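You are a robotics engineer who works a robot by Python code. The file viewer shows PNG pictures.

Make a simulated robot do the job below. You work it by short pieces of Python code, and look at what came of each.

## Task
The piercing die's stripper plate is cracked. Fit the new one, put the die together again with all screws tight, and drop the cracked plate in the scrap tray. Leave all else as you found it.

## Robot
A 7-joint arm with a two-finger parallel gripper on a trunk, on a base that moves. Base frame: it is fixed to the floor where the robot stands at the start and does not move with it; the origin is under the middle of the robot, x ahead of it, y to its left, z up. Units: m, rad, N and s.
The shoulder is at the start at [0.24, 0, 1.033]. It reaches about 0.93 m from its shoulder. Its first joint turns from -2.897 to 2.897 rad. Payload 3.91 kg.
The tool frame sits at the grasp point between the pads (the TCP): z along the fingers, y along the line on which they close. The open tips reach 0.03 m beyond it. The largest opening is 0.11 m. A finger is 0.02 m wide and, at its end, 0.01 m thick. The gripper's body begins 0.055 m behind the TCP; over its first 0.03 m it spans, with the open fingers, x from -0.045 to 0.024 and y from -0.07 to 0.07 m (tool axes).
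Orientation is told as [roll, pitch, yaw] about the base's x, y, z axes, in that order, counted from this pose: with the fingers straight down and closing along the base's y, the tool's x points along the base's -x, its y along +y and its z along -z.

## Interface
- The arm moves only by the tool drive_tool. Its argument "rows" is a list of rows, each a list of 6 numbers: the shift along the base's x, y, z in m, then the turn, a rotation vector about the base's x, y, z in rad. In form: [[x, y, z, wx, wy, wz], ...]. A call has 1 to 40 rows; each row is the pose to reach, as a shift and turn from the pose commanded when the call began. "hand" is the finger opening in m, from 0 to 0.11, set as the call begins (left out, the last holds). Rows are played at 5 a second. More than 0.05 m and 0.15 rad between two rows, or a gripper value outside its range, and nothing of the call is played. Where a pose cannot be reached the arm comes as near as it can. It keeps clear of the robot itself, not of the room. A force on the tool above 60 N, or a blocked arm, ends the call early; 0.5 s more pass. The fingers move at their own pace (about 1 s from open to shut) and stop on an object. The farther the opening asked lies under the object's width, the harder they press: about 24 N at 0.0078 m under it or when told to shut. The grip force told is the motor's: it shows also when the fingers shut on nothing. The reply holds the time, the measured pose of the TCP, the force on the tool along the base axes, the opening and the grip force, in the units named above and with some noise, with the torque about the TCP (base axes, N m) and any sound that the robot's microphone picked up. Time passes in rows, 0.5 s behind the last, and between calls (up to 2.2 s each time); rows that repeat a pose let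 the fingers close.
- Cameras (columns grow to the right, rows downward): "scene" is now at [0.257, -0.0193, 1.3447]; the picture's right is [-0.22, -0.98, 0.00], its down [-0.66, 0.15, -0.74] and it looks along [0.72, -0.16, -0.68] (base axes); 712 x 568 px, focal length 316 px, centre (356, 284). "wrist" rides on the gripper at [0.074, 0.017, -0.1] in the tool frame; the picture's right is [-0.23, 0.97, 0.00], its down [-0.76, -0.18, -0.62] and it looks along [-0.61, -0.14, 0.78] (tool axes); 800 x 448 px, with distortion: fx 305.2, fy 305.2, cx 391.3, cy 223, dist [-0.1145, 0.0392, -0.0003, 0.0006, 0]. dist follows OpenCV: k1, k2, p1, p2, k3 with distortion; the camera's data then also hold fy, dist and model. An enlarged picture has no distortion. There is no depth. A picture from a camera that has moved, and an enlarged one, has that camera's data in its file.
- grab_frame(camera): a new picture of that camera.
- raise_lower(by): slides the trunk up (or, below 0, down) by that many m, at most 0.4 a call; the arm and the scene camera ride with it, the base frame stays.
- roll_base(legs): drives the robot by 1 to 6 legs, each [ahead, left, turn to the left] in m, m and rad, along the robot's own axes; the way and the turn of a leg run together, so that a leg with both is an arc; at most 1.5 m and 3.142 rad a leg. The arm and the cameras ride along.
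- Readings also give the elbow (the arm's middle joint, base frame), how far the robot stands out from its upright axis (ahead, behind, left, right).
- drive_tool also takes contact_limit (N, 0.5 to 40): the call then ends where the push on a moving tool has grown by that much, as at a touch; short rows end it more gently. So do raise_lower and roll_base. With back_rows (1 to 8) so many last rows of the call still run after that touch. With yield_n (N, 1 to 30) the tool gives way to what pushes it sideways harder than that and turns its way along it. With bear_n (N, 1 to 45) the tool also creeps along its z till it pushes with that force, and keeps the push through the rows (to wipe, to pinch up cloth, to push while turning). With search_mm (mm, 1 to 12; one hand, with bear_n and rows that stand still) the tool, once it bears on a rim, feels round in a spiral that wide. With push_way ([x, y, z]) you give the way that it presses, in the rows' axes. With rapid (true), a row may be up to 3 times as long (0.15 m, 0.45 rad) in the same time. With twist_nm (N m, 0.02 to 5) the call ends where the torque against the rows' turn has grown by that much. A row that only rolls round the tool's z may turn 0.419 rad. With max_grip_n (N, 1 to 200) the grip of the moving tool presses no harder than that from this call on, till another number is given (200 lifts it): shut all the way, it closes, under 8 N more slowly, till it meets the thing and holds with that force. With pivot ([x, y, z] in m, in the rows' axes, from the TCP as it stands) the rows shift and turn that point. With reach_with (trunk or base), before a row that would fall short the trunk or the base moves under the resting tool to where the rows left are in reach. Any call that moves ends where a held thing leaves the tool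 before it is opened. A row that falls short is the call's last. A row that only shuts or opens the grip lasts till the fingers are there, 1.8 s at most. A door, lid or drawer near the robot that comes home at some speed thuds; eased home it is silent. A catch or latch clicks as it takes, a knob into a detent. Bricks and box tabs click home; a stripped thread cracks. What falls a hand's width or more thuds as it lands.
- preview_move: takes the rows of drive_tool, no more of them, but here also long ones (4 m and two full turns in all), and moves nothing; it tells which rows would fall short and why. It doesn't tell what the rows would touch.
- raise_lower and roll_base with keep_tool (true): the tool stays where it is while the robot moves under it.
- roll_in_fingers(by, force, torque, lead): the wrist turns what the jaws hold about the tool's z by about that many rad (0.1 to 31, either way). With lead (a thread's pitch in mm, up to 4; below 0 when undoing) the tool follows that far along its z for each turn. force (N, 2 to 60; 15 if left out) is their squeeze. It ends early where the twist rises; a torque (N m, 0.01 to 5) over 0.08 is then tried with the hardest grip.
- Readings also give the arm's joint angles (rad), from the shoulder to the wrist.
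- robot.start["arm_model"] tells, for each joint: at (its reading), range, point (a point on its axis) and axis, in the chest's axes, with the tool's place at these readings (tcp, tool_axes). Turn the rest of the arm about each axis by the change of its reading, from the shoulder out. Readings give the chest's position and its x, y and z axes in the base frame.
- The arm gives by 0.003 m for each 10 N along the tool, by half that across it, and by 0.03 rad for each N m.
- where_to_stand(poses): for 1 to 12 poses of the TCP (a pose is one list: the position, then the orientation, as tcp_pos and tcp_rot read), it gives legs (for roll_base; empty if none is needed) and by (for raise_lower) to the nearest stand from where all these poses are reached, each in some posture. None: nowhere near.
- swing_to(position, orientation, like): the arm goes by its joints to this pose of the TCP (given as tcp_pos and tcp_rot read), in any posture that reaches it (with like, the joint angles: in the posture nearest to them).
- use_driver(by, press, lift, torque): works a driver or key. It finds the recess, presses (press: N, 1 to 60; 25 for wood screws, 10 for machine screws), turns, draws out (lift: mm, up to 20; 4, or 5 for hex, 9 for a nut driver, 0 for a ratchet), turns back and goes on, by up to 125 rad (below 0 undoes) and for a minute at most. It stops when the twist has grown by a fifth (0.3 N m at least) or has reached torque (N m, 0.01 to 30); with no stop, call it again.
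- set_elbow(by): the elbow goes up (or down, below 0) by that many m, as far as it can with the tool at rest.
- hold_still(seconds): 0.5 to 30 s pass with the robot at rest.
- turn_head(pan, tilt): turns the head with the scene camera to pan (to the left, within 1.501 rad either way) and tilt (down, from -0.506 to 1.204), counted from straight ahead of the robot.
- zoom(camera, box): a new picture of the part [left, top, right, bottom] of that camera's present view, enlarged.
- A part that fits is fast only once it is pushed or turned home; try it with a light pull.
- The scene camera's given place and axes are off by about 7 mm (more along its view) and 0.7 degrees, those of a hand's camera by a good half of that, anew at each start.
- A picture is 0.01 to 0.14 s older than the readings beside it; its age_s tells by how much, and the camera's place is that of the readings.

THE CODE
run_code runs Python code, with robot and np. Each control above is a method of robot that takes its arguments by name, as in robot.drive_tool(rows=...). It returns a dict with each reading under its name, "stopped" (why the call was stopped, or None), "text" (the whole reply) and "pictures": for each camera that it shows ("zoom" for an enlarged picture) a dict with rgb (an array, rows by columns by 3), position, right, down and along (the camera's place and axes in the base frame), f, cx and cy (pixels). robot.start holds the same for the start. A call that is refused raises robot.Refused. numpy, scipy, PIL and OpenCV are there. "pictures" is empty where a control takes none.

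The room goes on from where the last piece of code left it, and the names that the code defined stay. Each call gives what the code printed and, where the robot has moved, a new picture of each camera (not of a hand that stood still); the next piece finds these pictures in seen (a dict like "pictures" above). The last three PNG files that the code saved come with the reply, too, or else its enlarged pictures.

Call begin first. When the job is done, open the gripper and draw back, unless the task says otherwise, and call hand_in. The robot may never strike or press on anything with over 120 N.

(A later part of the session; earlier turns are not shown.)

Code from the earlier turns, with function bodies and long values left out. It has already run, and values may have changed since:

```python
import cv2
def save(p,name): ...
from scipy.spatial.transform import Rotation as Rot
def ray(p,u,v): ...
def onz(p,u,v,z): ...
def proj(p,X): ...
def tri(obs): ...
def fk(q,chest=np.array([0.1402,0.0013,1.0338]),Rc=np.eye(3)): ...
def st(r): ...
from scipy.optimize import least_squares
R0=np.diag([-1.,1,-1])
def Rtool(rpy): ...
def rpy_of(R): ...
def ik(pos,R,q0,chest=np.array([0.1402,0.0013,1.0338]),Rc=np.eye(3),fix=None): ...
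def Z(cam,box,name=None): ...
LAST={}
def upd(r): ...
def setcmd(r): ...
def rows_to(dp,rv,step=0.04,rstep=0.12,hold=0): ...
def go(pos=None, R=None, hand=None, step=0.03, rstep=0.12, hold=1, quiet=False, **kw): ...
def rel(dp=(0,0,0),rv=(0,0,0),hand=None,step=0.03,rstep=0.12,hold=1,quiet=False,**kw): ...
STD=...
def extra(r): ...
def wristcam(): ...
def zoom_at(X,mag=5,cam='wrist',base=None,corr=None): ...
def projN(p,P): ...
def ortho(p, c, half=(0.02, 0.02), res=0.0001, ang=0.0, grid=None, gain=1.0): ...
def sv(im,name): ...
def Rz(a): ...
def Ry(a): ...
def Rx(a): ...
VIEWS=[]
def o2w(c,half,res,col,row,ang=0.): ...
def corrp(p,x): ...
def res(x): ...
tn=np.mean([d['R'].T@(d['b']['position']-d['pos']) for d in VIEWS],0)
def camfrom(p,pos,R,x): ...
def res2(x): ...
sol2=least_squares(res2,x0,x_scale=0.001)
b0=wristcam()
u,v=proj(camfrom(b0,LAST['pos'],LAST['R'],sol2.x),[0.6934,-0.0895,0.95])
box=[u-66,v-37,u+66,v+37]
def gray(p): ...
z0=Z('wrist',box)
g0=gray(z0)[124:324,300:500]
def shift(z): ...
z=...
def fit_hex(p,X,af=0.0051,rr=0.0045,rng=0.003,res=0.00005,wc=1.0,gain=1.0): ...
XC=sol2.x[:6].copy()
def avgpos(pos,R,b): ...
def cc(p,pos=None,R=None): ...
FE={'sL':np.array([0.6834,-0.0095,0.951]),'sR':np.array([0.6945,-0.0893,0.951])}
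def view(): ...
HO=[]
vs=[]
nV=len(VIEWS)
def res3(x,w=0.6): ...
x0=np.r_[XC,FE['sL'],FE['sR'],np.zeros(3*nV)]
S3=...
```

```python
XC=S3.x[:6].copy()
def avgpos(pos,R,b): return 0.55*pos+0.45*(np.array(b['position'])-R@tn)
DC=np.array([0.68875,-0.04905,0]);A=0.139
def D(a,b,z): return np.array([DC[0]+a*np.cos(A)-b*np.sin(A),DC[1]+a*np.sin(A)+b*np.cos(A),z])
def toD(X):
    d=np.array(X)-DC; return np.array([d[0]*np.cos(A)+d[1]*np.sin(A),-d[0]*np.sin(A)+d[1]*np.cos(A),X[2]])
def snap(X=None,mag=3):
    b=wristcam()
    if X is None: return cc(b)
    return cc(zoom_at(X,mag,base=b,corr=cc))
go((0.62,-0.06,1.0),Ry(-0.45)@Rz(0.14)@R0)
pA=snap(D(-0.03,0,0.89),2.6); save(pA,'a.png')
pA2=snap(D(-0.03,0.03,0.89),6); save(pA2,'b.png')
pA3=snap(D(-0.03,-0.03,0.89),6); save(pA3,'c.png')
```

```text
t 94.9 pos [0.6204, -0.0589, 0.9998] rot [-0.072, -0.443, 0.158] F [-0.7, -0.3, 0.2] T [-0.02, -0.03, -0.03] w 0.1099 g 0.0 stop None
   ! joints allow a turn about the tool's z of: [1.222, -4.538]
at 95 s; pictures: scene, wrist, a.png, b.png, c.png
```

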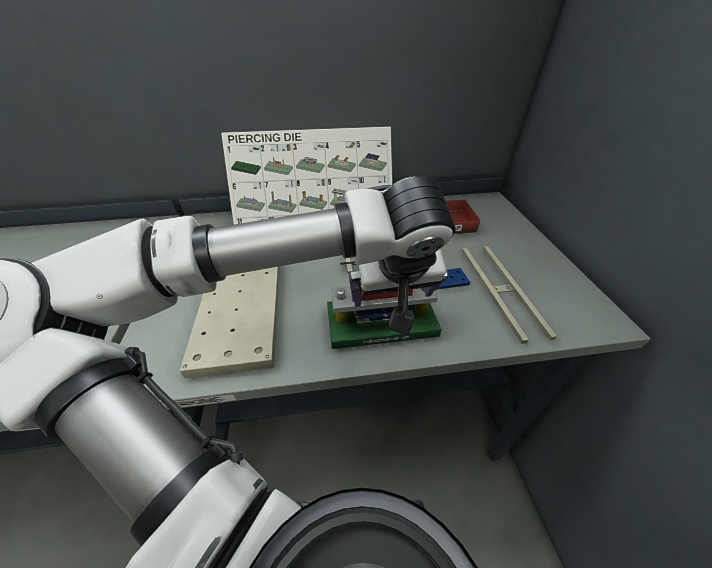

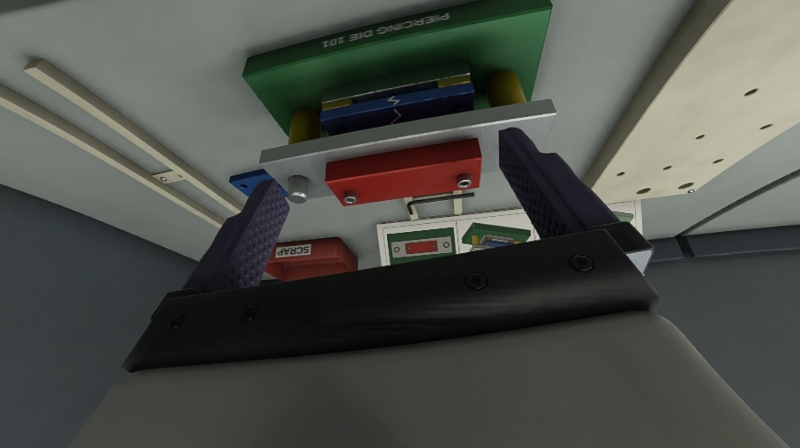

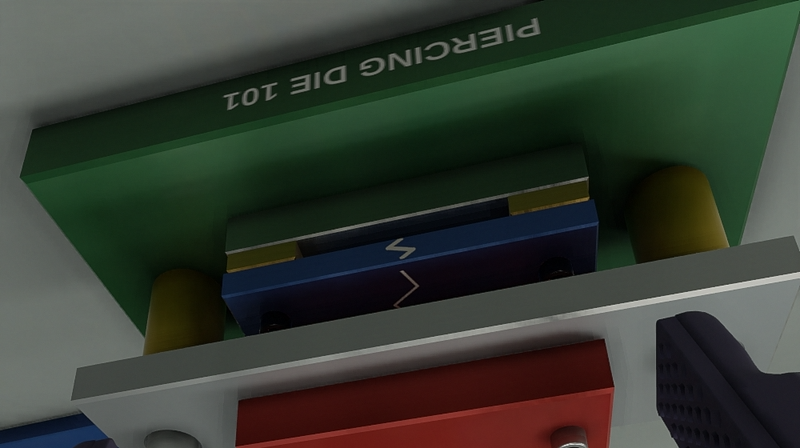

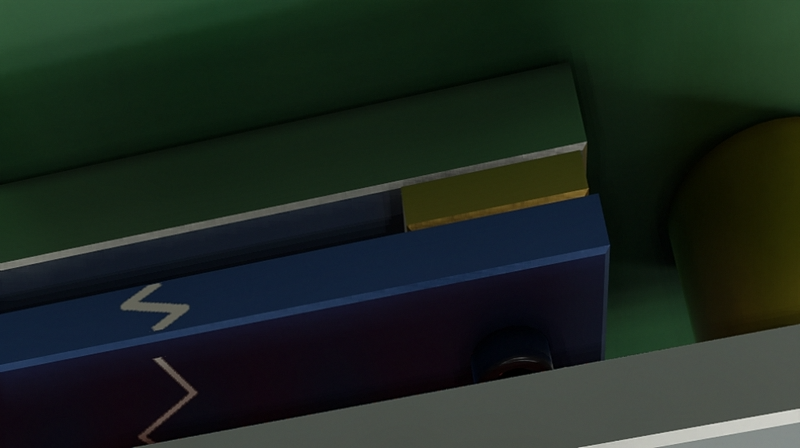

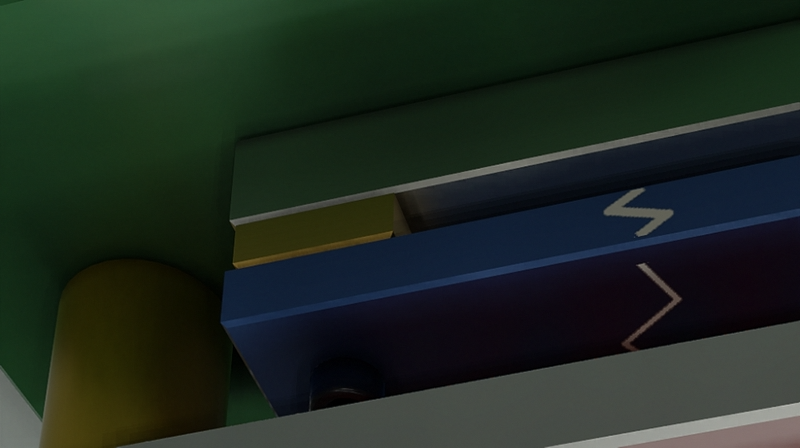

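```python
d=VIEWS[25];pB=cc(d['b'],d['pos'],d['R'])
def ona(p,u,v,a):
    o,dd=ray(p,u,v); n=np.array([np.cos(A),np.sin(A),0]); t=(a-(o-DC)@n)/(dd@n); return toD(o+t*dd)
for n,a,b in [('baseFR',(21,179),(229.5,72.5)),('holdFR',(72,399),(222.5,137)),('redFL',(613,388),(475,90.5))]:
    X,e=tri([(pA,*a),(pB,*b)]);print(n,toD(X),e)
print('base',ona(pA,35,128,-0.055),ona(pA,20,177,-0.055))
print('hold',ona(pA,78,368,-0.025),ona(pA,72,398,-0.025))
print('red',ona(pA,605,339,-0.018),ona(pA,613,386,-0.018))
for a in(-0.025,-0.028,-0.03):
    print(a,'L',[ona(pA2,*uv,a) for uv in [(571,64),(587,143),(589,190),(598,195),(609,246)]])
    print(a,'R',[ona(pA3,*uv,a) for uv in [(236,139),(230,221),(236,268),(226,271),(221,322)]])
go((0.80,-0.03,1.0),Rz(0.14)@R0)
k1=snap([0.87,-0.02,0.85],3); save(k1,'a.png')
go((0.80,-0.19,1.0),Rz(0.14)@R0)
n1=snap([0.82,-0.21,0.845],3); save(n1,'b.png')
```

```text
baseFR [-0.0546 -0.1097  0.8624] [0.0009, 0.0009]
holdFR [-0.0258 -0.1018  0.9245] [0.0003, 0.0003]
redFL [-0.0176  0.0518  0.9448] [0.0002, 0.0002]
base [-0.055  -0.1103  0.8396] [-0.055  -0.1109  0.862 ]
hold [-0.025  -0.1028  0.9122] [-0.025  -0.1029  0.9234]
red [-0.018  0.052  0.929] [-0.018   0.0516  0.9445]
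-0.025 L [array([-0.025 ,  0.0556,  0.8606]), array([-0.025 ,  0.0554,  0.8756]), array([-0.025 ,  0.0544,  0.8838]), array([-0.025 ,  0.0554,  0.885 ]), array([-0.025 ,  0.0553,  0.8939])]
-0.025 R [array([-0.025 , -0.0573,  0.8598]), array([-0.025 , -0.0571,  0.8756]), array([-0.025 , -0.0556,  0.8846]), array([-0.025 , -0.0571,  0.8848]), array([-0.025 , -0.0571,  0.8938])]
-0.028 L [array([-0.028 ,  0.055 ,  0.8645]), array([-0.028 ,  0.0548,  0.8792]), array([-0.028 ,  0.0539,  0.8873]), array([-0.028 ,  0.0548,  0.8884]), array([-0.028 ,  0.0547,  0.8971])]
-0.028 R [array([-0.028 , -0.0557,  0.8637]), array([-0.028 , -0.0555,  0.8792]), array([-0.028 , -0.0541,  0.8881]), array([-0.028 , -0.0555,  0.8882]), array([-0.028 , -0.0555,  0.8971])]
-0.03 L [array([-0.03  ,  0.0546,  0.8671]), array([-0.03  ,  0.0544,  0.8816]), array([-0.03  ,  0.0535,  0.8896]), array([-0.03  ,  0.0544,  0.8907]), array([-0.03  ,  0.0543,  0.8993])]
-0.03 R [array([-0.03  , -0.0547,  0.8663]), array([-0.03  , -0.0545,  0.8816]), array([-0.03  , -0.053 ,  0.8903]), array([-0.03  , -0.0544,  0.8905]), array([-0.03  , -0.0545,  0.8992])]
t 96.9 pos [0.7985, -0.0285, 1.0007] rot [0.002, 0.002, 0.137] F [-0.1, 0.7, -0.5] T [-0.02, 0.0, 0.0] w 0.1099 g 0.1 stop None
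   ! joints allow a turn about the tool's z of: [0.698, -5.236]
t 98.7 pos [0.801, -0.1915, 0.9998] rot [0.004, 0.002, 0.137] F [-0.1, -0.8, 0.9] T [-0.02, 0.01, -0.02] w 0.1099 g 0.1 stop None
   ! joints allow a turn about the tool's z of: [0.873, -5.061]
at 99 s; pictures: scene, wrist, a.png, b.png
```

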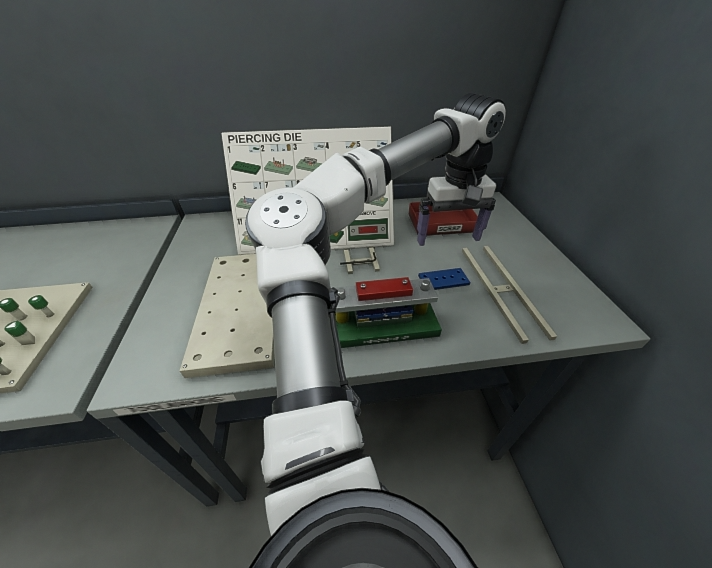

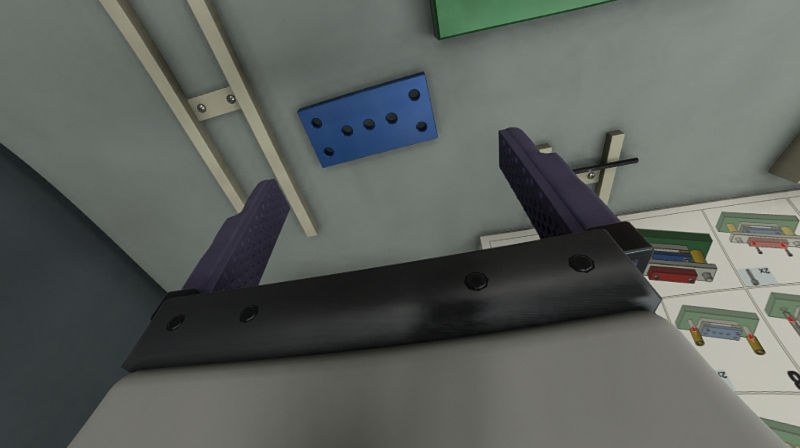

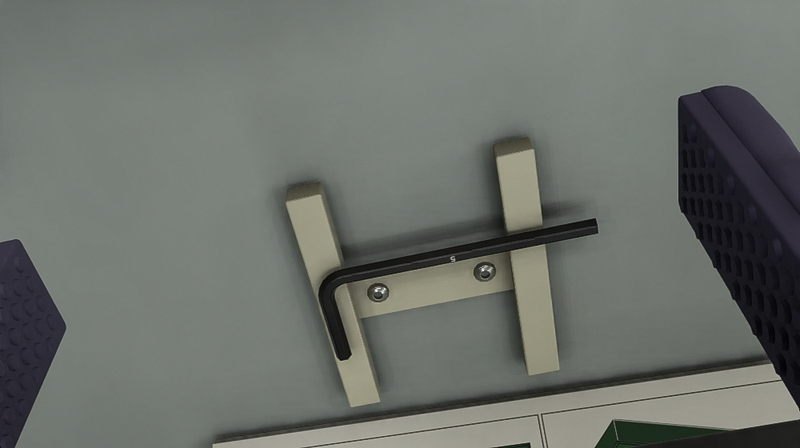

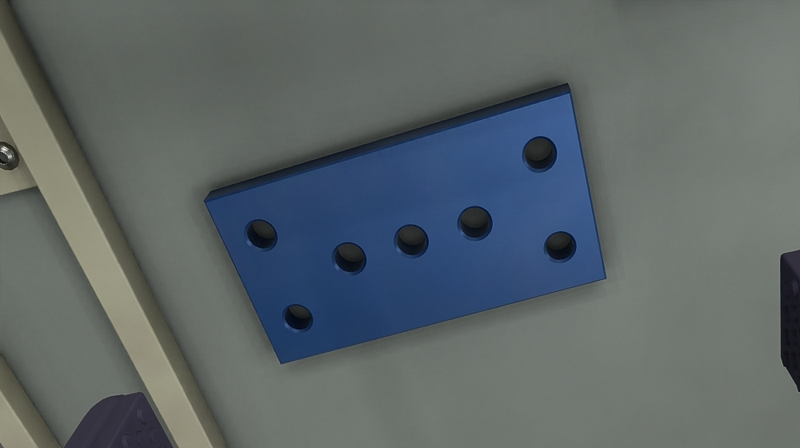

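```python
go((0.84,-0.22,0.96),Rz(1.7)@R0,quiet=True)
n2=snap([0.82,-0.21,0.85],2.2)
go((0.83,-0.04,0.97),Rz(1.7)@R0,quiet=True)
k2=snap([0.865,-0.01,0.852],3)
NP=np.array([0.83,-0.215,0.85]);KP=np.array([0.865,-0.015,0.8545])
sv(np.hstack([ortho(p,NP,(0.05,0.07),0.0002,A,grid=0.01,gain=1.3) for p in (n1,n2)]),'a.png')
sv(np.hstack([ortho(p,KP,(0.05,0.07),0.0002,A,grid=0.01,gain=1.3) for p in (k1,k2)]),'b.png')
go((0.76,-0.33,1.05),Rz(0.14)@R0,quiet=True)
r1=snap()
sv(ortho(r1,[0.8,-0.35,0.852],(0.25,0.2),0.0005,A,grid=0.05),'c.png')
```

```text
at 107 s; pictures: scene, wrist, a.png, b.png, c.png
```

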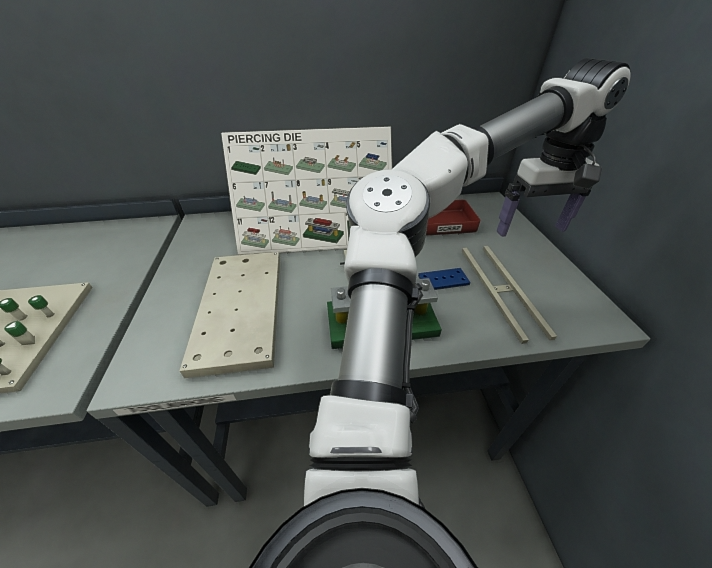

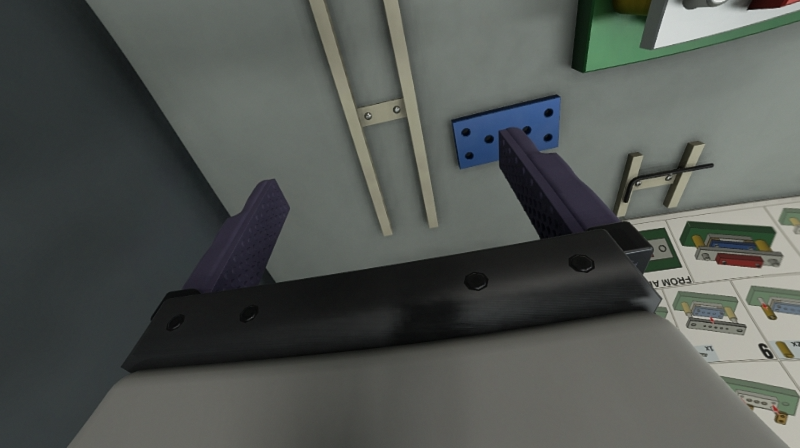

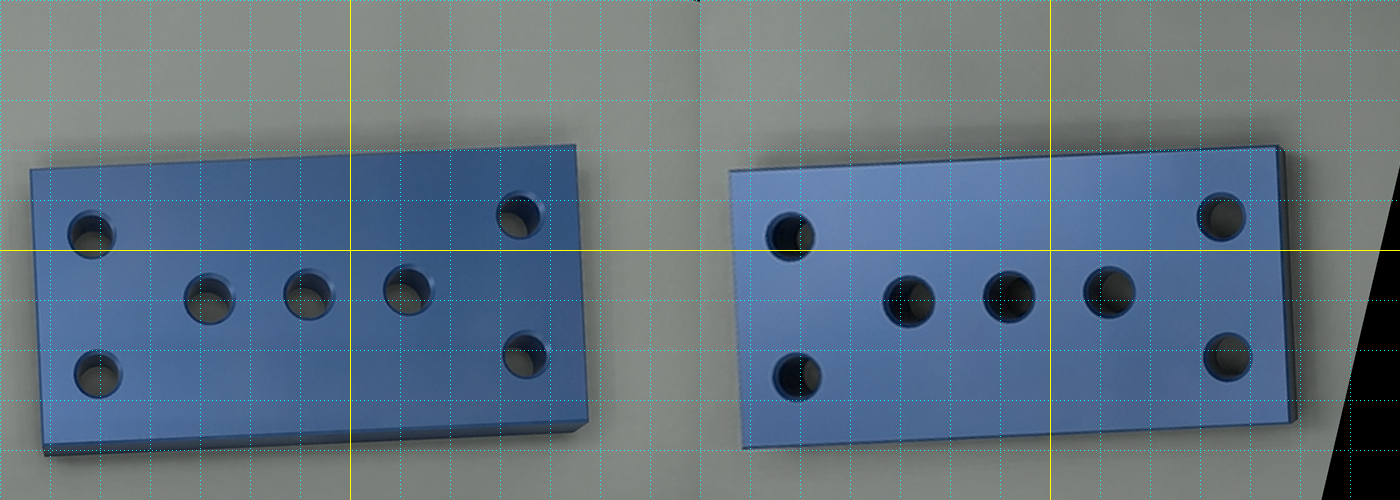

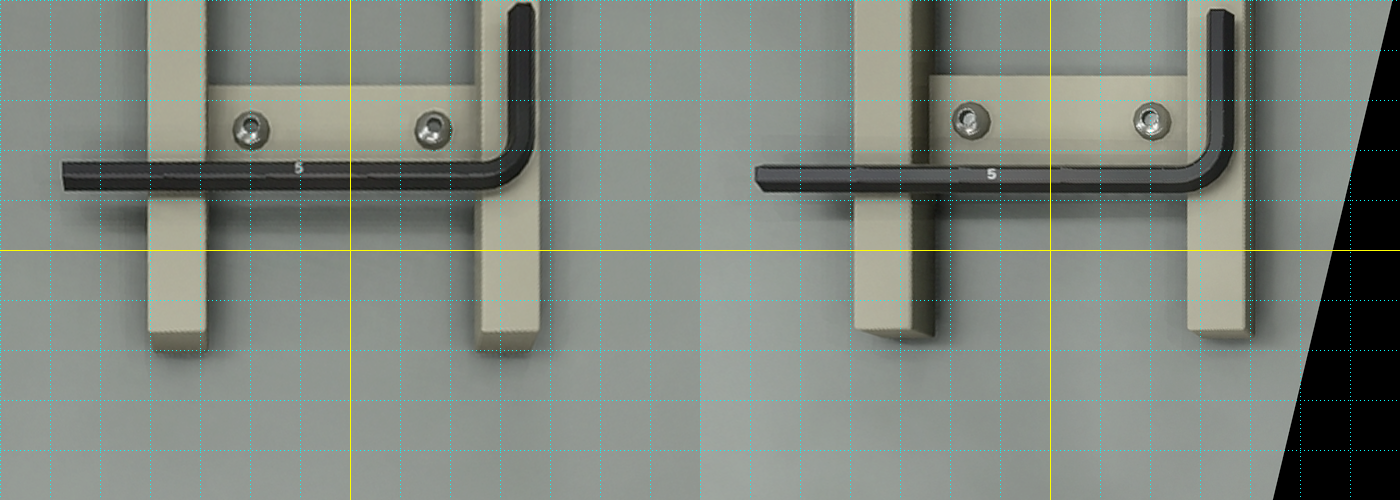

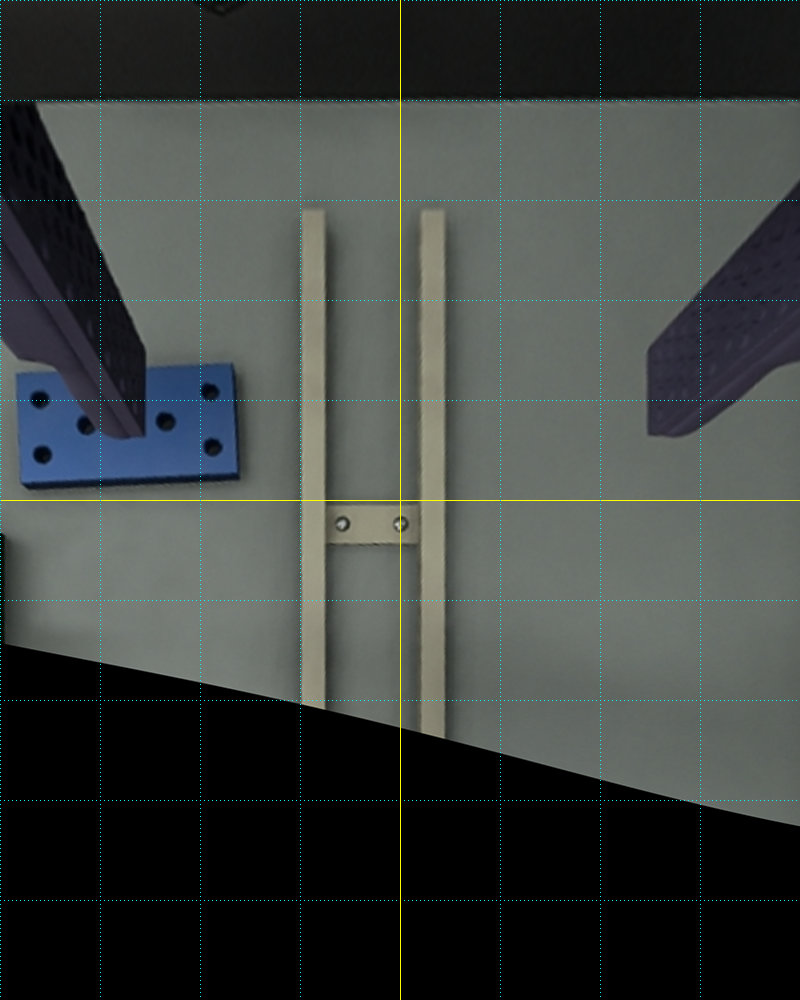

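```python
go((0.70,-0.05,1.05),Rz(0.14)@R0,quiet=True)
go((0.64,0.22,1.08),Rz(0.14)@R0)
b1=snap()
b1n=snap([0.68,0.22,0.87],2)
go((0.72,0.25,1.05),Rz(1.7)@R0)
b2=snap()
BP=np.array([0.72,0.25,0.87])
sv(np.hstack([ortho(p,BP,(0.2,0.13),0.0004,A,grid=0.05) for p in (b1,b2)]),'a.png')
```

```text
t 112.0 pos [0.6406, 0.2206, 1.0796] rot [-0.003, -0.002, 0.138] F [0.7, 0.5, -0.2] T [0.01, -0.03, -0.01] w 0.1099 g 0.0 stop None
   ! joints allow a turn about the tool's z of: [0.349, -0.524]
t 115.4 pos [0.7192, 0.2485, 1.0515] rot [0.004, 0.002, 1.699] F [-0.1, 0.8, 0.3] T [-0.01, 0.0, 0.0] w 0.1099 g 0.0 stop None
   ! joints allow a turn about the tool's z of: [1.745, -0.698]
at 115 s; pictures: scene, wrist, a.png
```

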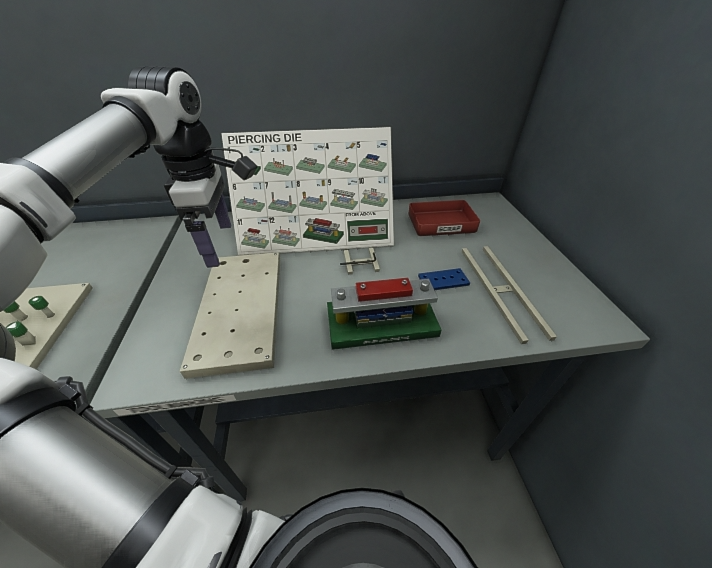

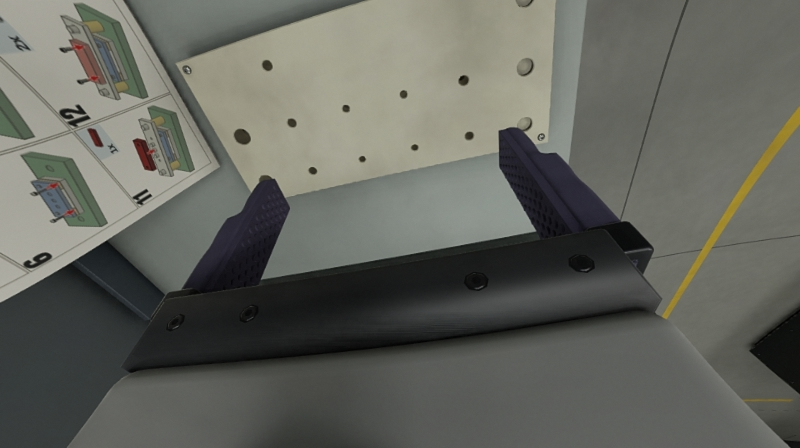

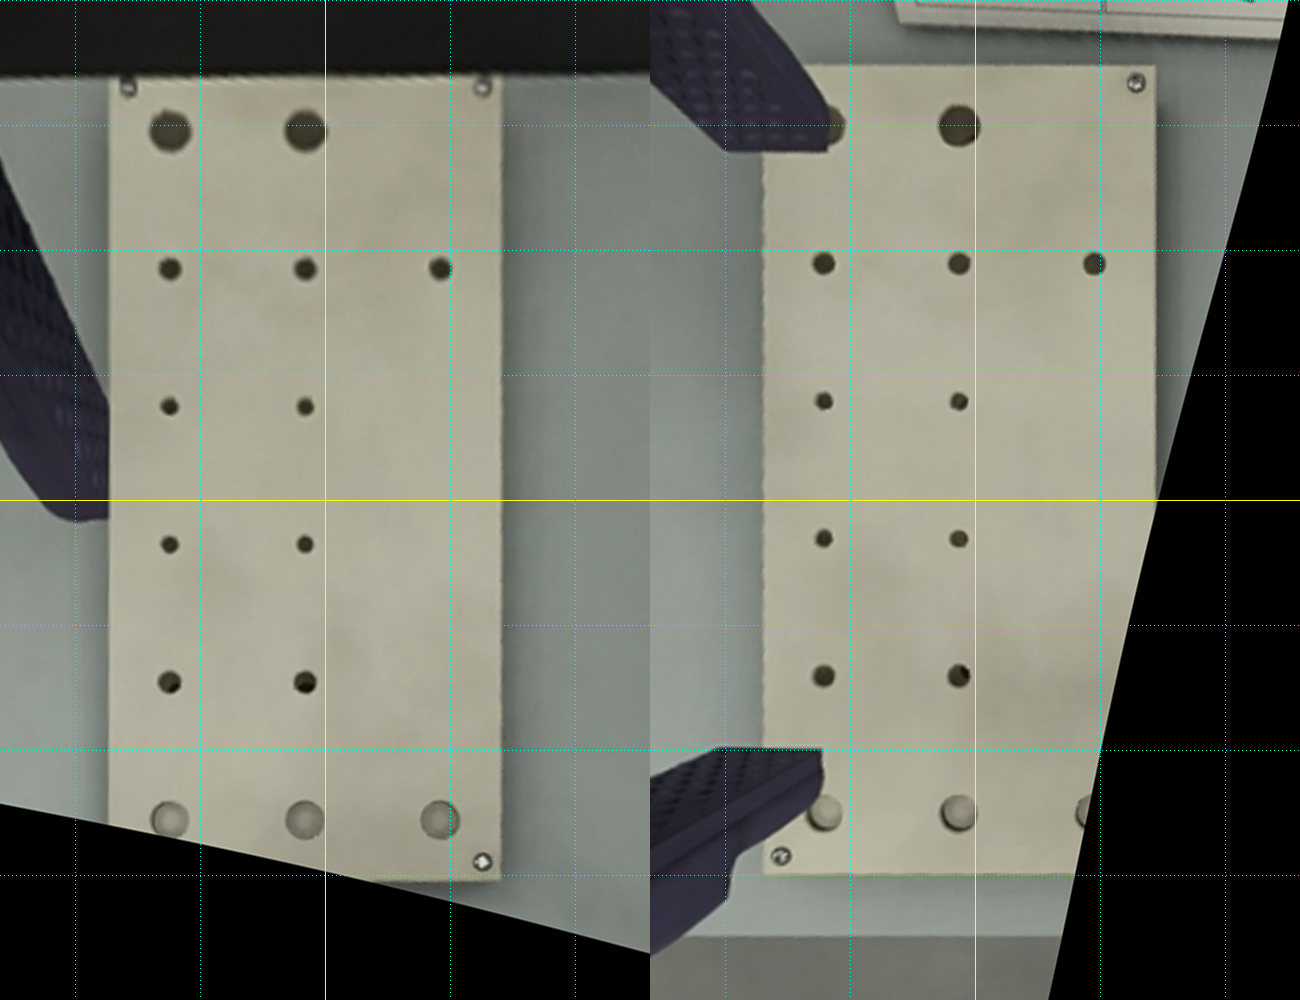

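```python
def tri_o(items,c,half,res,ang):
    return tri([(p,*proj(p,o2w(c,half,res,cc_,rr,ang))) for p,cc_,rr in items])
HB={}
for n,a,b in [('r1c2',(305,682),(309,676)),('r2c2',(305,544.5),(309,538.5)),('r3c2',(305,406.5),(309,401.5)),('r2c1',(170,544.5),(174,538.5)),('r3c1',(170,406.5),(174,401.5)),('r4c3',(440,269),(444.5,263.5)),('r4c2',(305,269),(309,263.5))]:
    X,e=tri_o([(b1,*a),(b2,*b)],BP,(0.2,0.13),0.0004,A);HB[n]=X;print(n,X,toD(X),e)
print('board right edge',toD(tri_o([(b1,501,880),(b2,506,874)],BP,(0.2,0.13),0.0004,A)[0]))
for uv in [(213,444),(500,405),(790,358)]: print('sheet foot',toD(onz(k1,*uv,0.843)))
def toolcam(p):
    return camfrom(p,np.zeros(3),np.eye(3),XC)
go(D(0,0,1.03),Rz(A+np.pi/2)@R0,hand=0.07)
p=toolcam(Z('wrist',[260,100,560,270]));im=np.asarray(p['rgb']).astype(np.uint8).copy()
w_=LAST['r']['width']
for sy in(-1,1):
    pts=np.array([proj(p,[x,sy*w_/2,z]) for x,z in [(-0.01,-0.03),(-0.01,0.03),(0.01,0.03),(0.01,-0.03)]])
    cv2.polylines(im,[np.round(pts).astype(np.int32)],False,(0,255,0),1)
sv(im,'a.png')
```

```text
r1c2 [0.6482 0.2481 0.8643] [0.001  0.2999 0.8643] [0.0001, 0.0001]
r2c2 [0.7038 0.2559 0.8641] [0.0571 0.2999 0.8641] [0.0001, 0.0001]
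r3c2 [0.7591 0.2636 0.8646] [0.113  0.2998 0.8646] [0.0001, 0.0001]
r2c1 [0.6961 0.3104 0.8643] [0.0571 0.3549 0.8643] [0.0, 0.0]
r3c1 [0.7515 0.318  0.8647] [0.1129 0.3548 0.8647] [0.0001, 0.0001]
r4c3 [0.8229 0.2168 0.8637] [0.1697 0.2447 0.8637] [0.0002, 0.0002]
r4c2 [0.815  0.2714 0.8641] [0.1694 0.2999 0.8641] [0.0001, 0.0001]
board right edge [-0.0797  0.2198  0.8641]
sheet foot [ 0.2675 -0.0899  0.843 ]
sheet foot [0.2733 0.0266 0.843 ]
sheet foot [0.2749 0.1362 0.843 ]
t 118.0 pos [0.6906, -0.0489, 1.0316] rot [-0.005, -0.003, 1.712] F [0.5, 0.2, -0.1] T [0.0, -0.02, -0.02] w 0.0699 g 0.1 stop None
   ! joints allow a turn about the tool's z of: [2.618, -3.491]
at 118 s; pictures: scene, wrist, a.png
```

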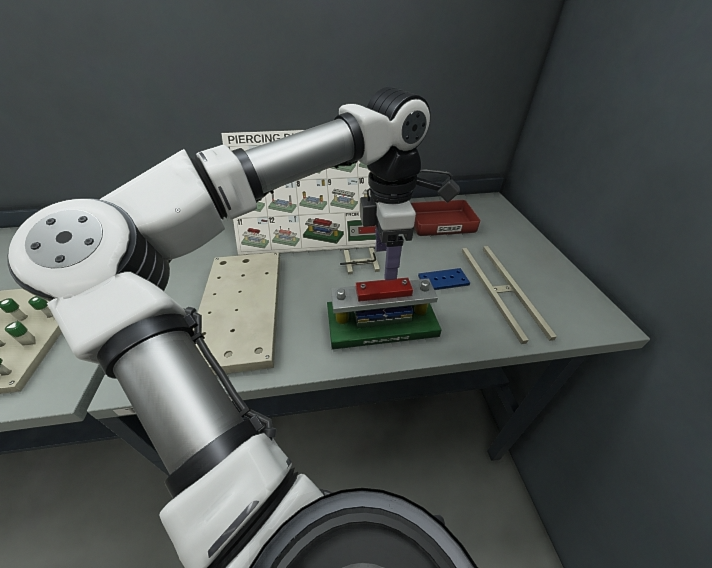

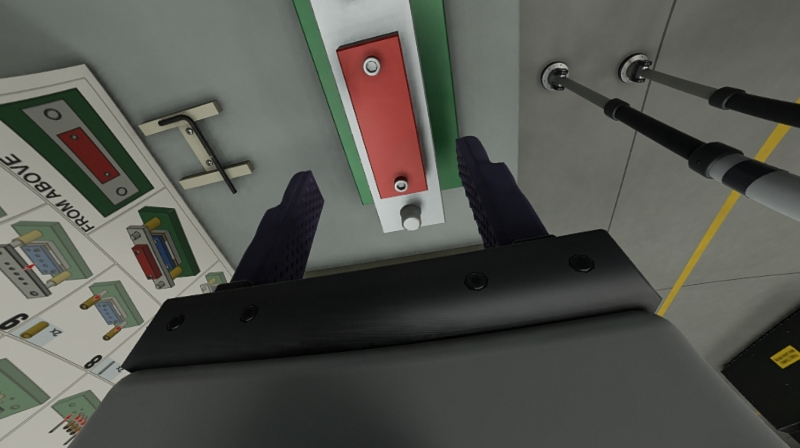

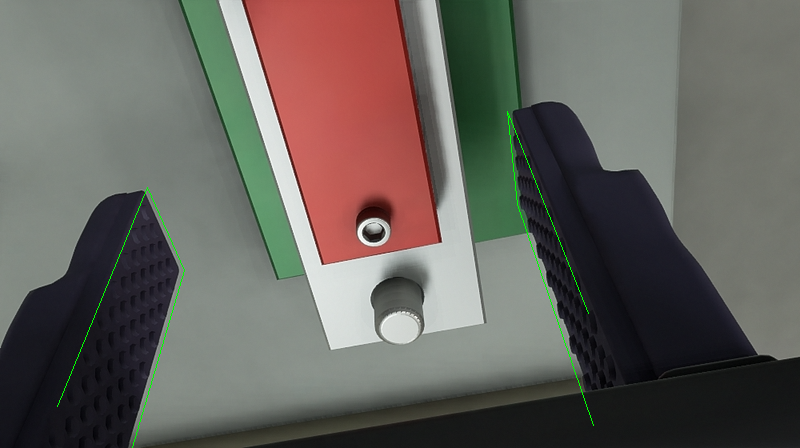

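```python
CMD={'pos':LAST['pos'].copy(),'R':LAST['R'].copy()}
def sync(): CMD['pos']=LAST['pos'].copy();CMD['R']=LAST['R'].copy()
def _run(dp,rv,step,rstep,hold,quiet,gain,kw):
    rows=rows_to(dp,rv,step,rstep,hold)
    assert len(rows)<=40,len(rows)
    r=upd(robot.drive_tool(rows=rows,**kw))
    CMD['pos']=CMD['pos']+dp; CMD['R']=Rot.from_rotvec(rv).as_matrix()@CMD['R']
    e=LAST['pos']-CMD['pos']; er=Rot.from_matrix(LAST['R']@CMD['R'].T).as_rotvec()
    if r['stopped'] or 'bear_n' in kw or 'yield_n' in kw or np.linalg.norm(e)>0.008: sync()
    else:
        CMD['pos']=CMD['pos']+gain*e; CMD['R']=Rot.from_rotvec(gain*er).as_matrix()@CMD['R']
    if not quiet or r['stopped']:
        print('t',r['time_s'],'D',toD(LAST['pos']),'rot',r['tcp_rot'],'err',(e*1000).round(1),'F',r['contact_force'],'T',r['torque'],'w',r['width'],'g',r['grip_force'],'stop',r['stopped']); extra(r)
    return r
STD=STD+('joints allow',)
def go(pos=None,R=None,hand=None,step=0.03,rstep=0.12,hold=1,quiet=False,gain=0.3,**kw):
    pos=CMD['pos'] if pos is None else np.array(pos,float); R=CMD['R'] if R is None else R
    if hand is not None: kw['hand']=hand
    return _run(pos-CMD['pos'],Rot.from_matrix(R@CMD['R'].T).as_rotvec(),step,rstep,hold,quiet,gain,kw)
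def rel(dp=(0,0,0),rv=(0,0,0),hand=None,step=0.03,rstep=0.12,hold=1,quiet=False,gain=0.0,**kw):
    if hand is not None: kw['hand']=hand
    return _run(np.array(dp,float),np.array(rv,float),step,rstep,hold,quiet,gain,kw)
def dv(a,b,z=0): return D(a,b,z)-D(0,0,0)
RG=Rz(A+np.pi/2)@R0
go(D(0,0,1.0),RG,gain=0.5)
go(D(0,0,0.98),RG,gain=0.4)
go(D(0,0,0.936),RG,step=0.01,contact_limit=6)
p=snap(D(0,0,0.92),2.5);save(p,'a.png')
```

```text
t 118.8 D [-0.0011 -0.0002  0.997 ] rot [0.003, -0.004, 1.709] err [-1.  -0.3 -3. ] F [0.0, 0.4, -0.2] T [0.01, 0.0, 0.01] w 0.0699 g 0.0 stop None
t 119.5 D [-0.0022 -0.0004  0.9789] rot [0.0, 0.004, 1.708] err [-2.1 -0.7 -1.1] F [0.0, 0.8, 0.9] T [-0.04, 0.03, -0.04] w 0.0699 g 0.1 stop None
t 121.7 D [-0.0004 -0.0005  0.9352] rot [0.002, 0.004, 1.709] err [-0.3 -0.5 -0.8] F [1.2, -1.1, -0.4] T [0.02, -0.01, -0.01] w 0.0699 g 0.1 stop None
at 122 s; pictures: scene, wrist, a.png
```

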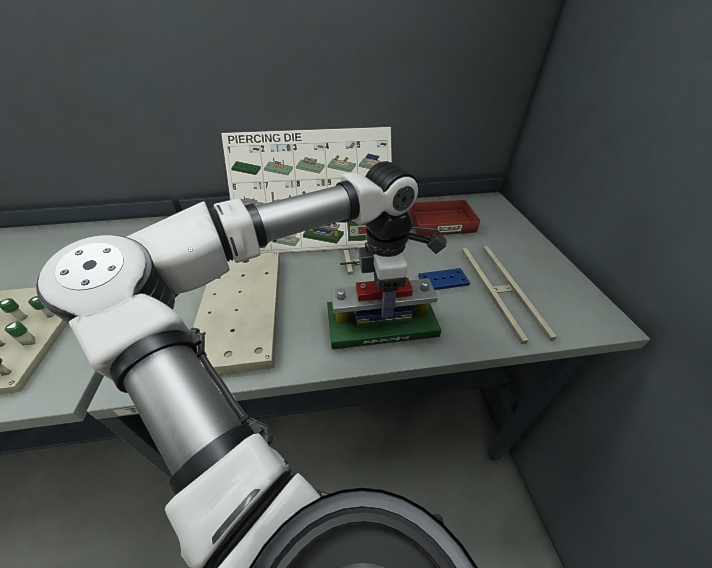

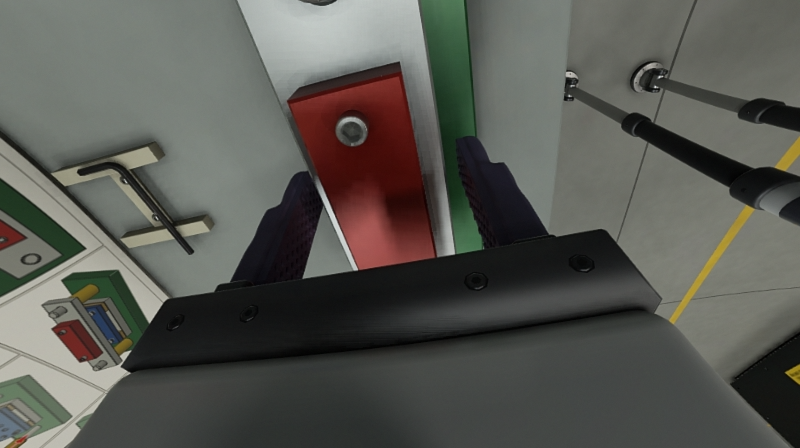

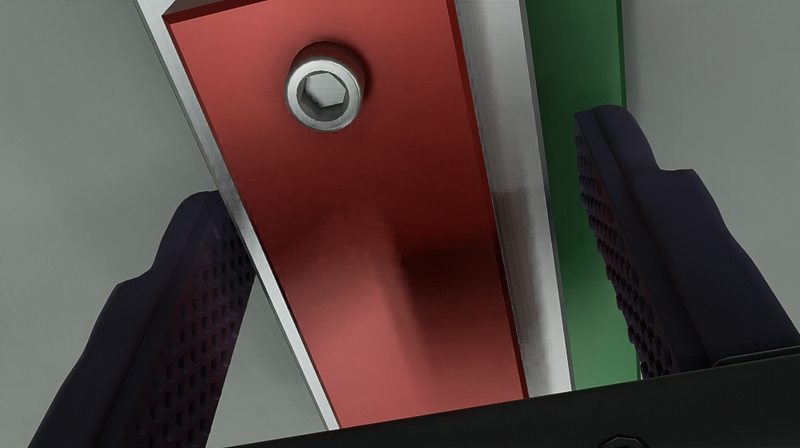

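```python
rel(hand=0.0,hold=5)
r=upd(robot.hold_still(seconds=1));st(r)
GR0={'pos':LAST['pos'].copy(),'R':LAST['R'].copy(),'cmd':CMD['pos'].copy(),'cmdR':CMD['R'].copy()}
g0a=snap(D(0,-0.04,0.952),4); g0b=snap(D(0,-0.0825,0.93),3); g0=snap()
rel((0,0,0.006),step=0.001,contact_limit=25)
r=upd(robot.hold_still(seconds=1));st(r)
save(g0b,'a.png')
save(Z('scene',[320,265,450,355]),'b.png')
```

```text
t 123.4 D [-0.0003 -0.0004  0.9352] rot [0.002, 0.004, 1.709] err [-0.1 -0.3 -0.6] F [0.6, 0.2, -0.4] T [-0.02, -0.04, 0.01] w 0.0561 g 24.1 stop None
   ! mean force: [0.18, 0.09, 0.27]
t 124.4 pos [0.6885, -0.0495, 0.9352] rot [0.002, 0.004, 1.709] F [-0.1, -0.8, 0.4] T [-0.03, -0.02, 0.01] w 0.0561 g 24.4 stop None
t 126.0 D [0.001  0.0012 0.9381] rot [0.005, 0.007, 1.713] err [ 1.   1.5 -3.7] F [0.3, -2.5, -10.1] T [-0.08, 0.01, 0.01] w 0.0561 g 24.0 stop None
t 127.0 pos [0.6896, -0.0477, 0.9382] rot [0.005, 0.007, 1.713] F [-0.8, -2.2, -10.8] T [-0.01, 0.01, -0.02] w 0.0561 g 24.0 stop None
at 127 s; pictures: scene, wrist, a.png, b.png
```

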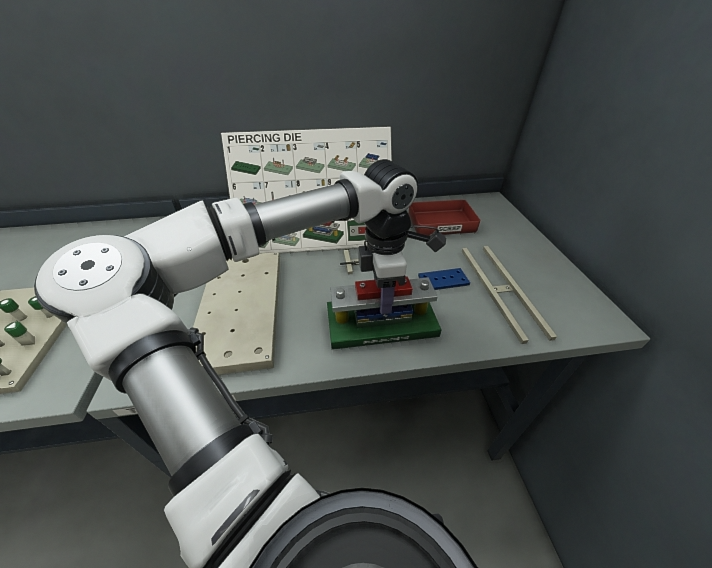

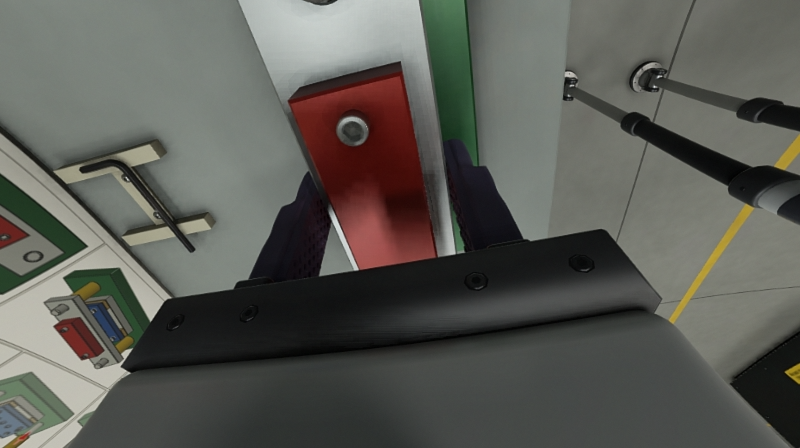

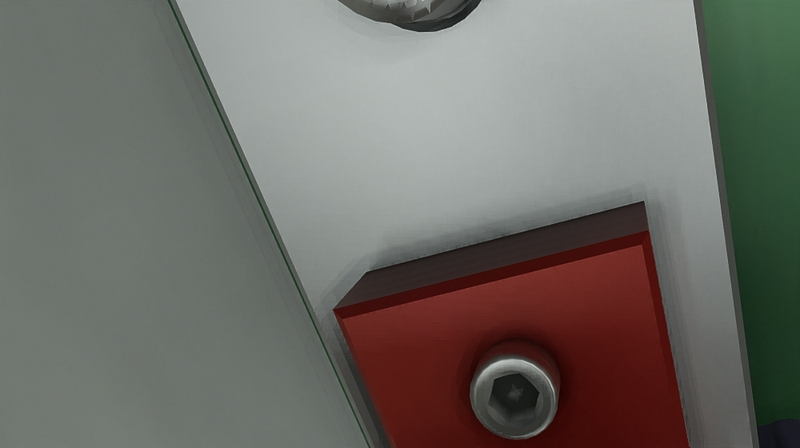

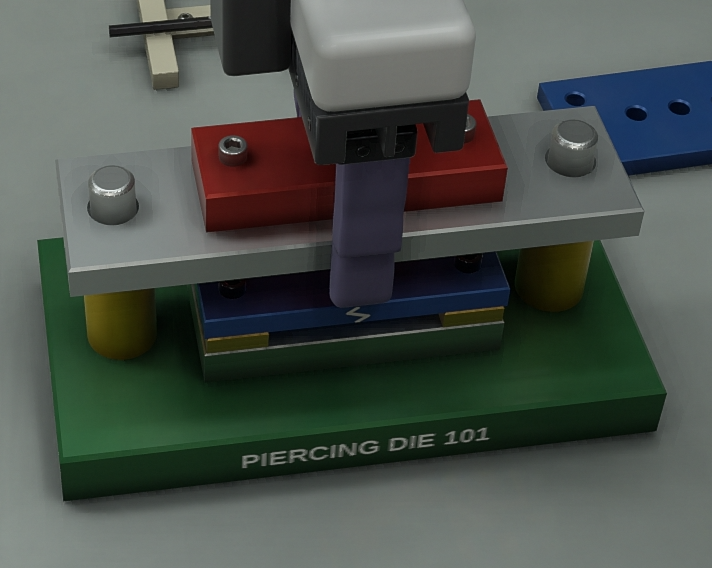

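```python
for i in range(4):
    r=rel((0,0,0.01),step=0.002,contact_limit=12)
    if r['stopped']: break
save(Z('scene',[320,255,450,355]),'b.png')
```

```text
t 128.7 D [0.0005 0.0007 0.9518] rot [0.003, 0.007, 1.713] err [0.6 0.9 0. ] F [-0.1, -0.5, -10.0] T [0.0, -0.02, 0.02] w 0.0561 g 23.6 stop None
t 130.1 D [-0.0005  0.0017  0.9615] rot [0.003, 0.007, 1.713] err [-0.6  1.8 -0.3] F [0.6, -0.7, -9.4] T [0.0, 0.02, 0.04] w 0.0561 g 23.9 stop None
t 131.5 D [-0.0008  0.0006  0.9705] rot [0.003, 0.005, 1.713] err [-0.7  0.6 -1.3] F [0.5, -0.4, -9.7] T [0.02, -0.04, 0.0] w 0.0561 g 23.9 stop None
t 133.1 D [0.0001 0.002  0.9826] rot [0.003, 0.007, 1.713] err [-0.   2.1  0.8] F [0.0, 0.3, -9.7] T [0.02, 0.01, -0.03] w 0.0561 g 24.2 stop None
at 133 s; pictures: scene, wrist, b.png
```

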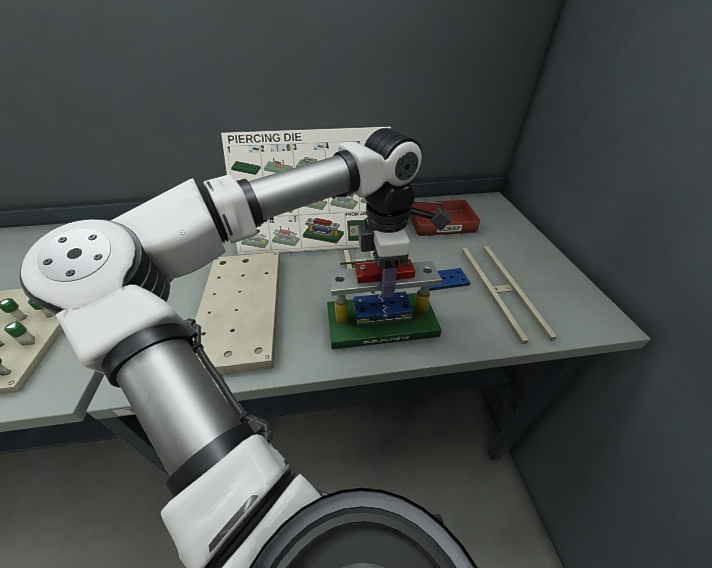

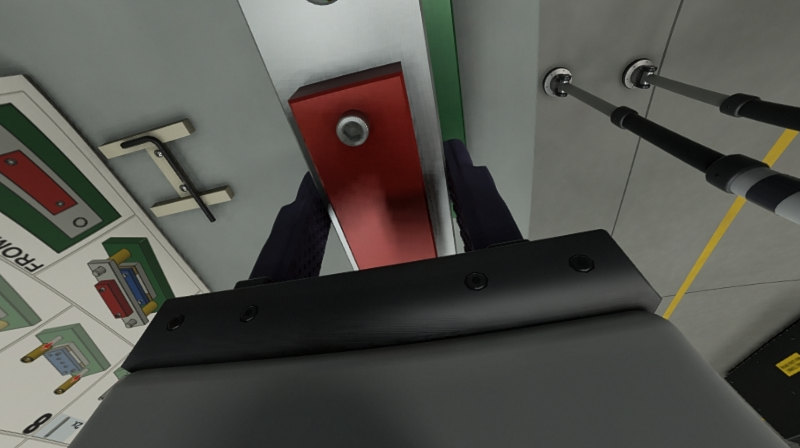

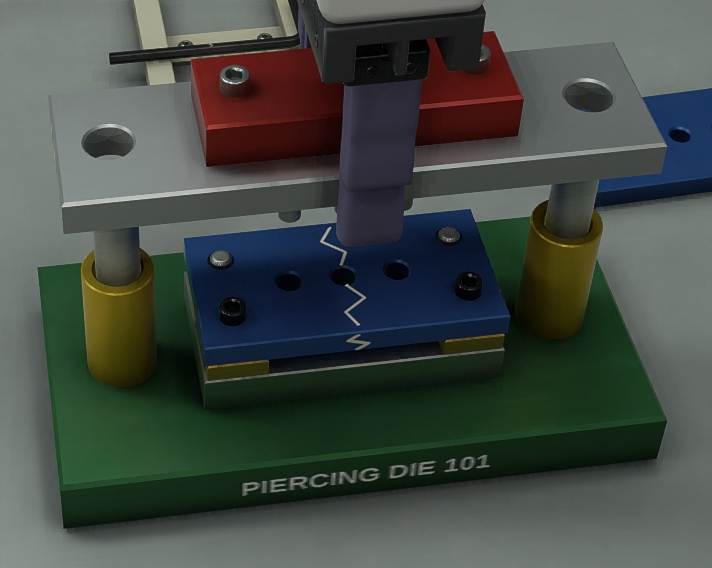

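```python
rel((0,0,0.06),step=0.01)
g1a=snap(D(0,-0.04,0.952+0.106),4)
go(D(0.05,0.12,1.17),RG,step=0.02,gain=0)
s=robot.grab_frame(camera='scene')['pictures']['scene']
U1=zoom_at(LAST['pos']+[0,0,-0.02],4,cam='scene',base=s); save(U1,'a.png'); U1pose=(LAST['pos'].copy(),LAST['R'].copy())
```

```text
t 134.7 D [-0.0002  0.0013  1.0423] rot [0.003, 0.007, 1.713] err [-0.2  1.4  0.5] F [-1.4, 0.2, -9.8] T [0.02, -0.02, 0.01] w 0.0561 g 24.1 stop None
t 137.9 D [0.0495 0.1211 1.1699] rot [0.003, 0.007, 1.713] err [-0.6  1.  -0.1] F [-0.3, 0.9, -9.9] T [0.04, 0.0, 0.04] w 0.0561 g 24.2 stop None
at 138 s; pictures: scene, wrist, a.png
```

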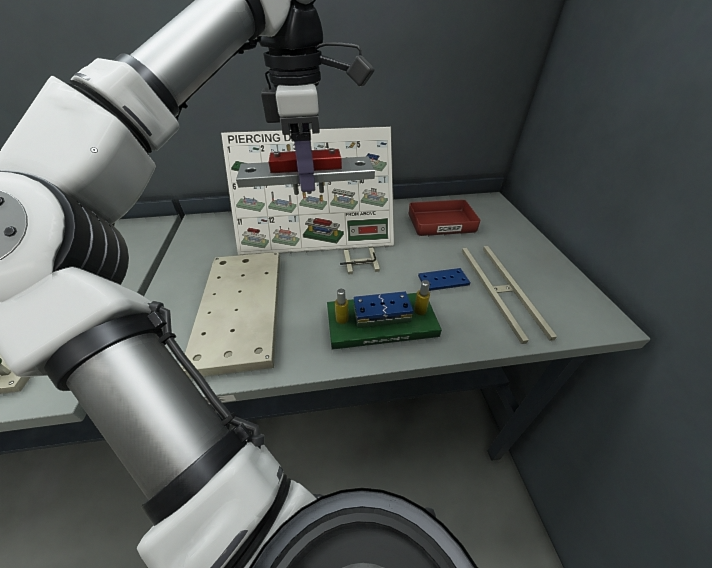

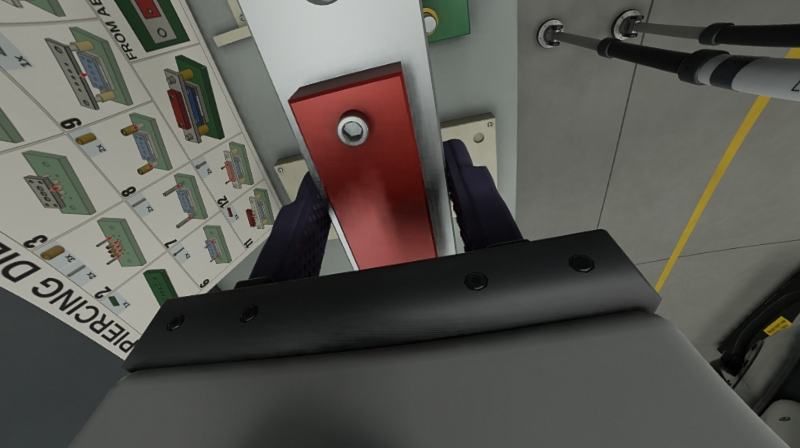

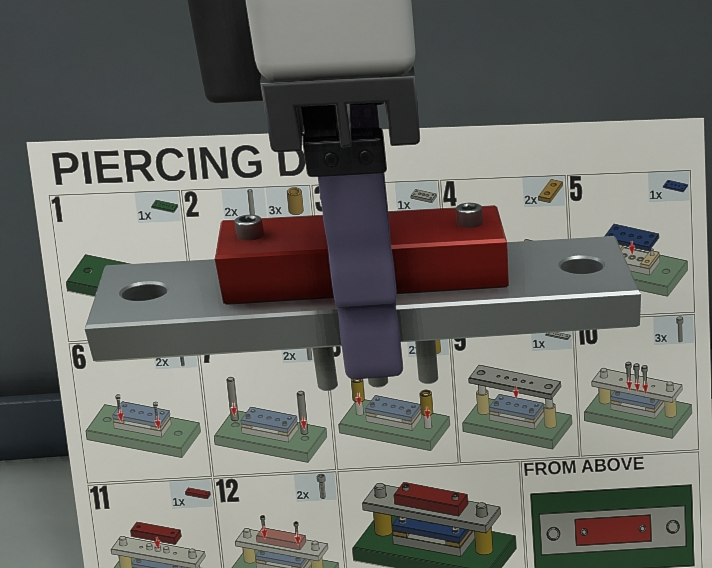

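```python
for n,uv,a in [('sL',(248.5,220),0.05),('sR',(469,207.5),0.05),('tipL',(327,386),0.05),('tipR',(428,379),0.05),('holeL',(143,290),0.05),('holeR',(581,265),0.05),('frontbotL',(94,360),0.022),('fronttopL',(86,324),0.022),('frontbotR',(640,325),0.022),('fronttopR',(640,290),0.022),('fingertip',(374,376),0.017)]:
    print(n,ona(U1,*uv,a)-[0,0,1.1699-0.9352])
zz=Z('scene',[400,190,490,245],'a.png')
S=robot.grab_frame(camera='scene')['pictures']['scene']
```

```text
sL [0.05   0.1563 0.9402]
sR [0.05   0.0776 0.9406]
tipL [0.05   0.1369 0.875 ]
tipR [0.05   0.0972 0.8752]
holeL [0.05   0.1981 0.9172]
holeR [0.05   0.0364 0.9173]
frontbotL [0.022  0.215  0.9046]
fronttopL [0.022  0.2144 0.9179]
frontbotR [0.022  0.0184 0.9051]
fronttopR [0.022  0.0189 0.9184]
fingertip [0.017  0.1175 0.8942]
at 138 s; pictures: a.png
```

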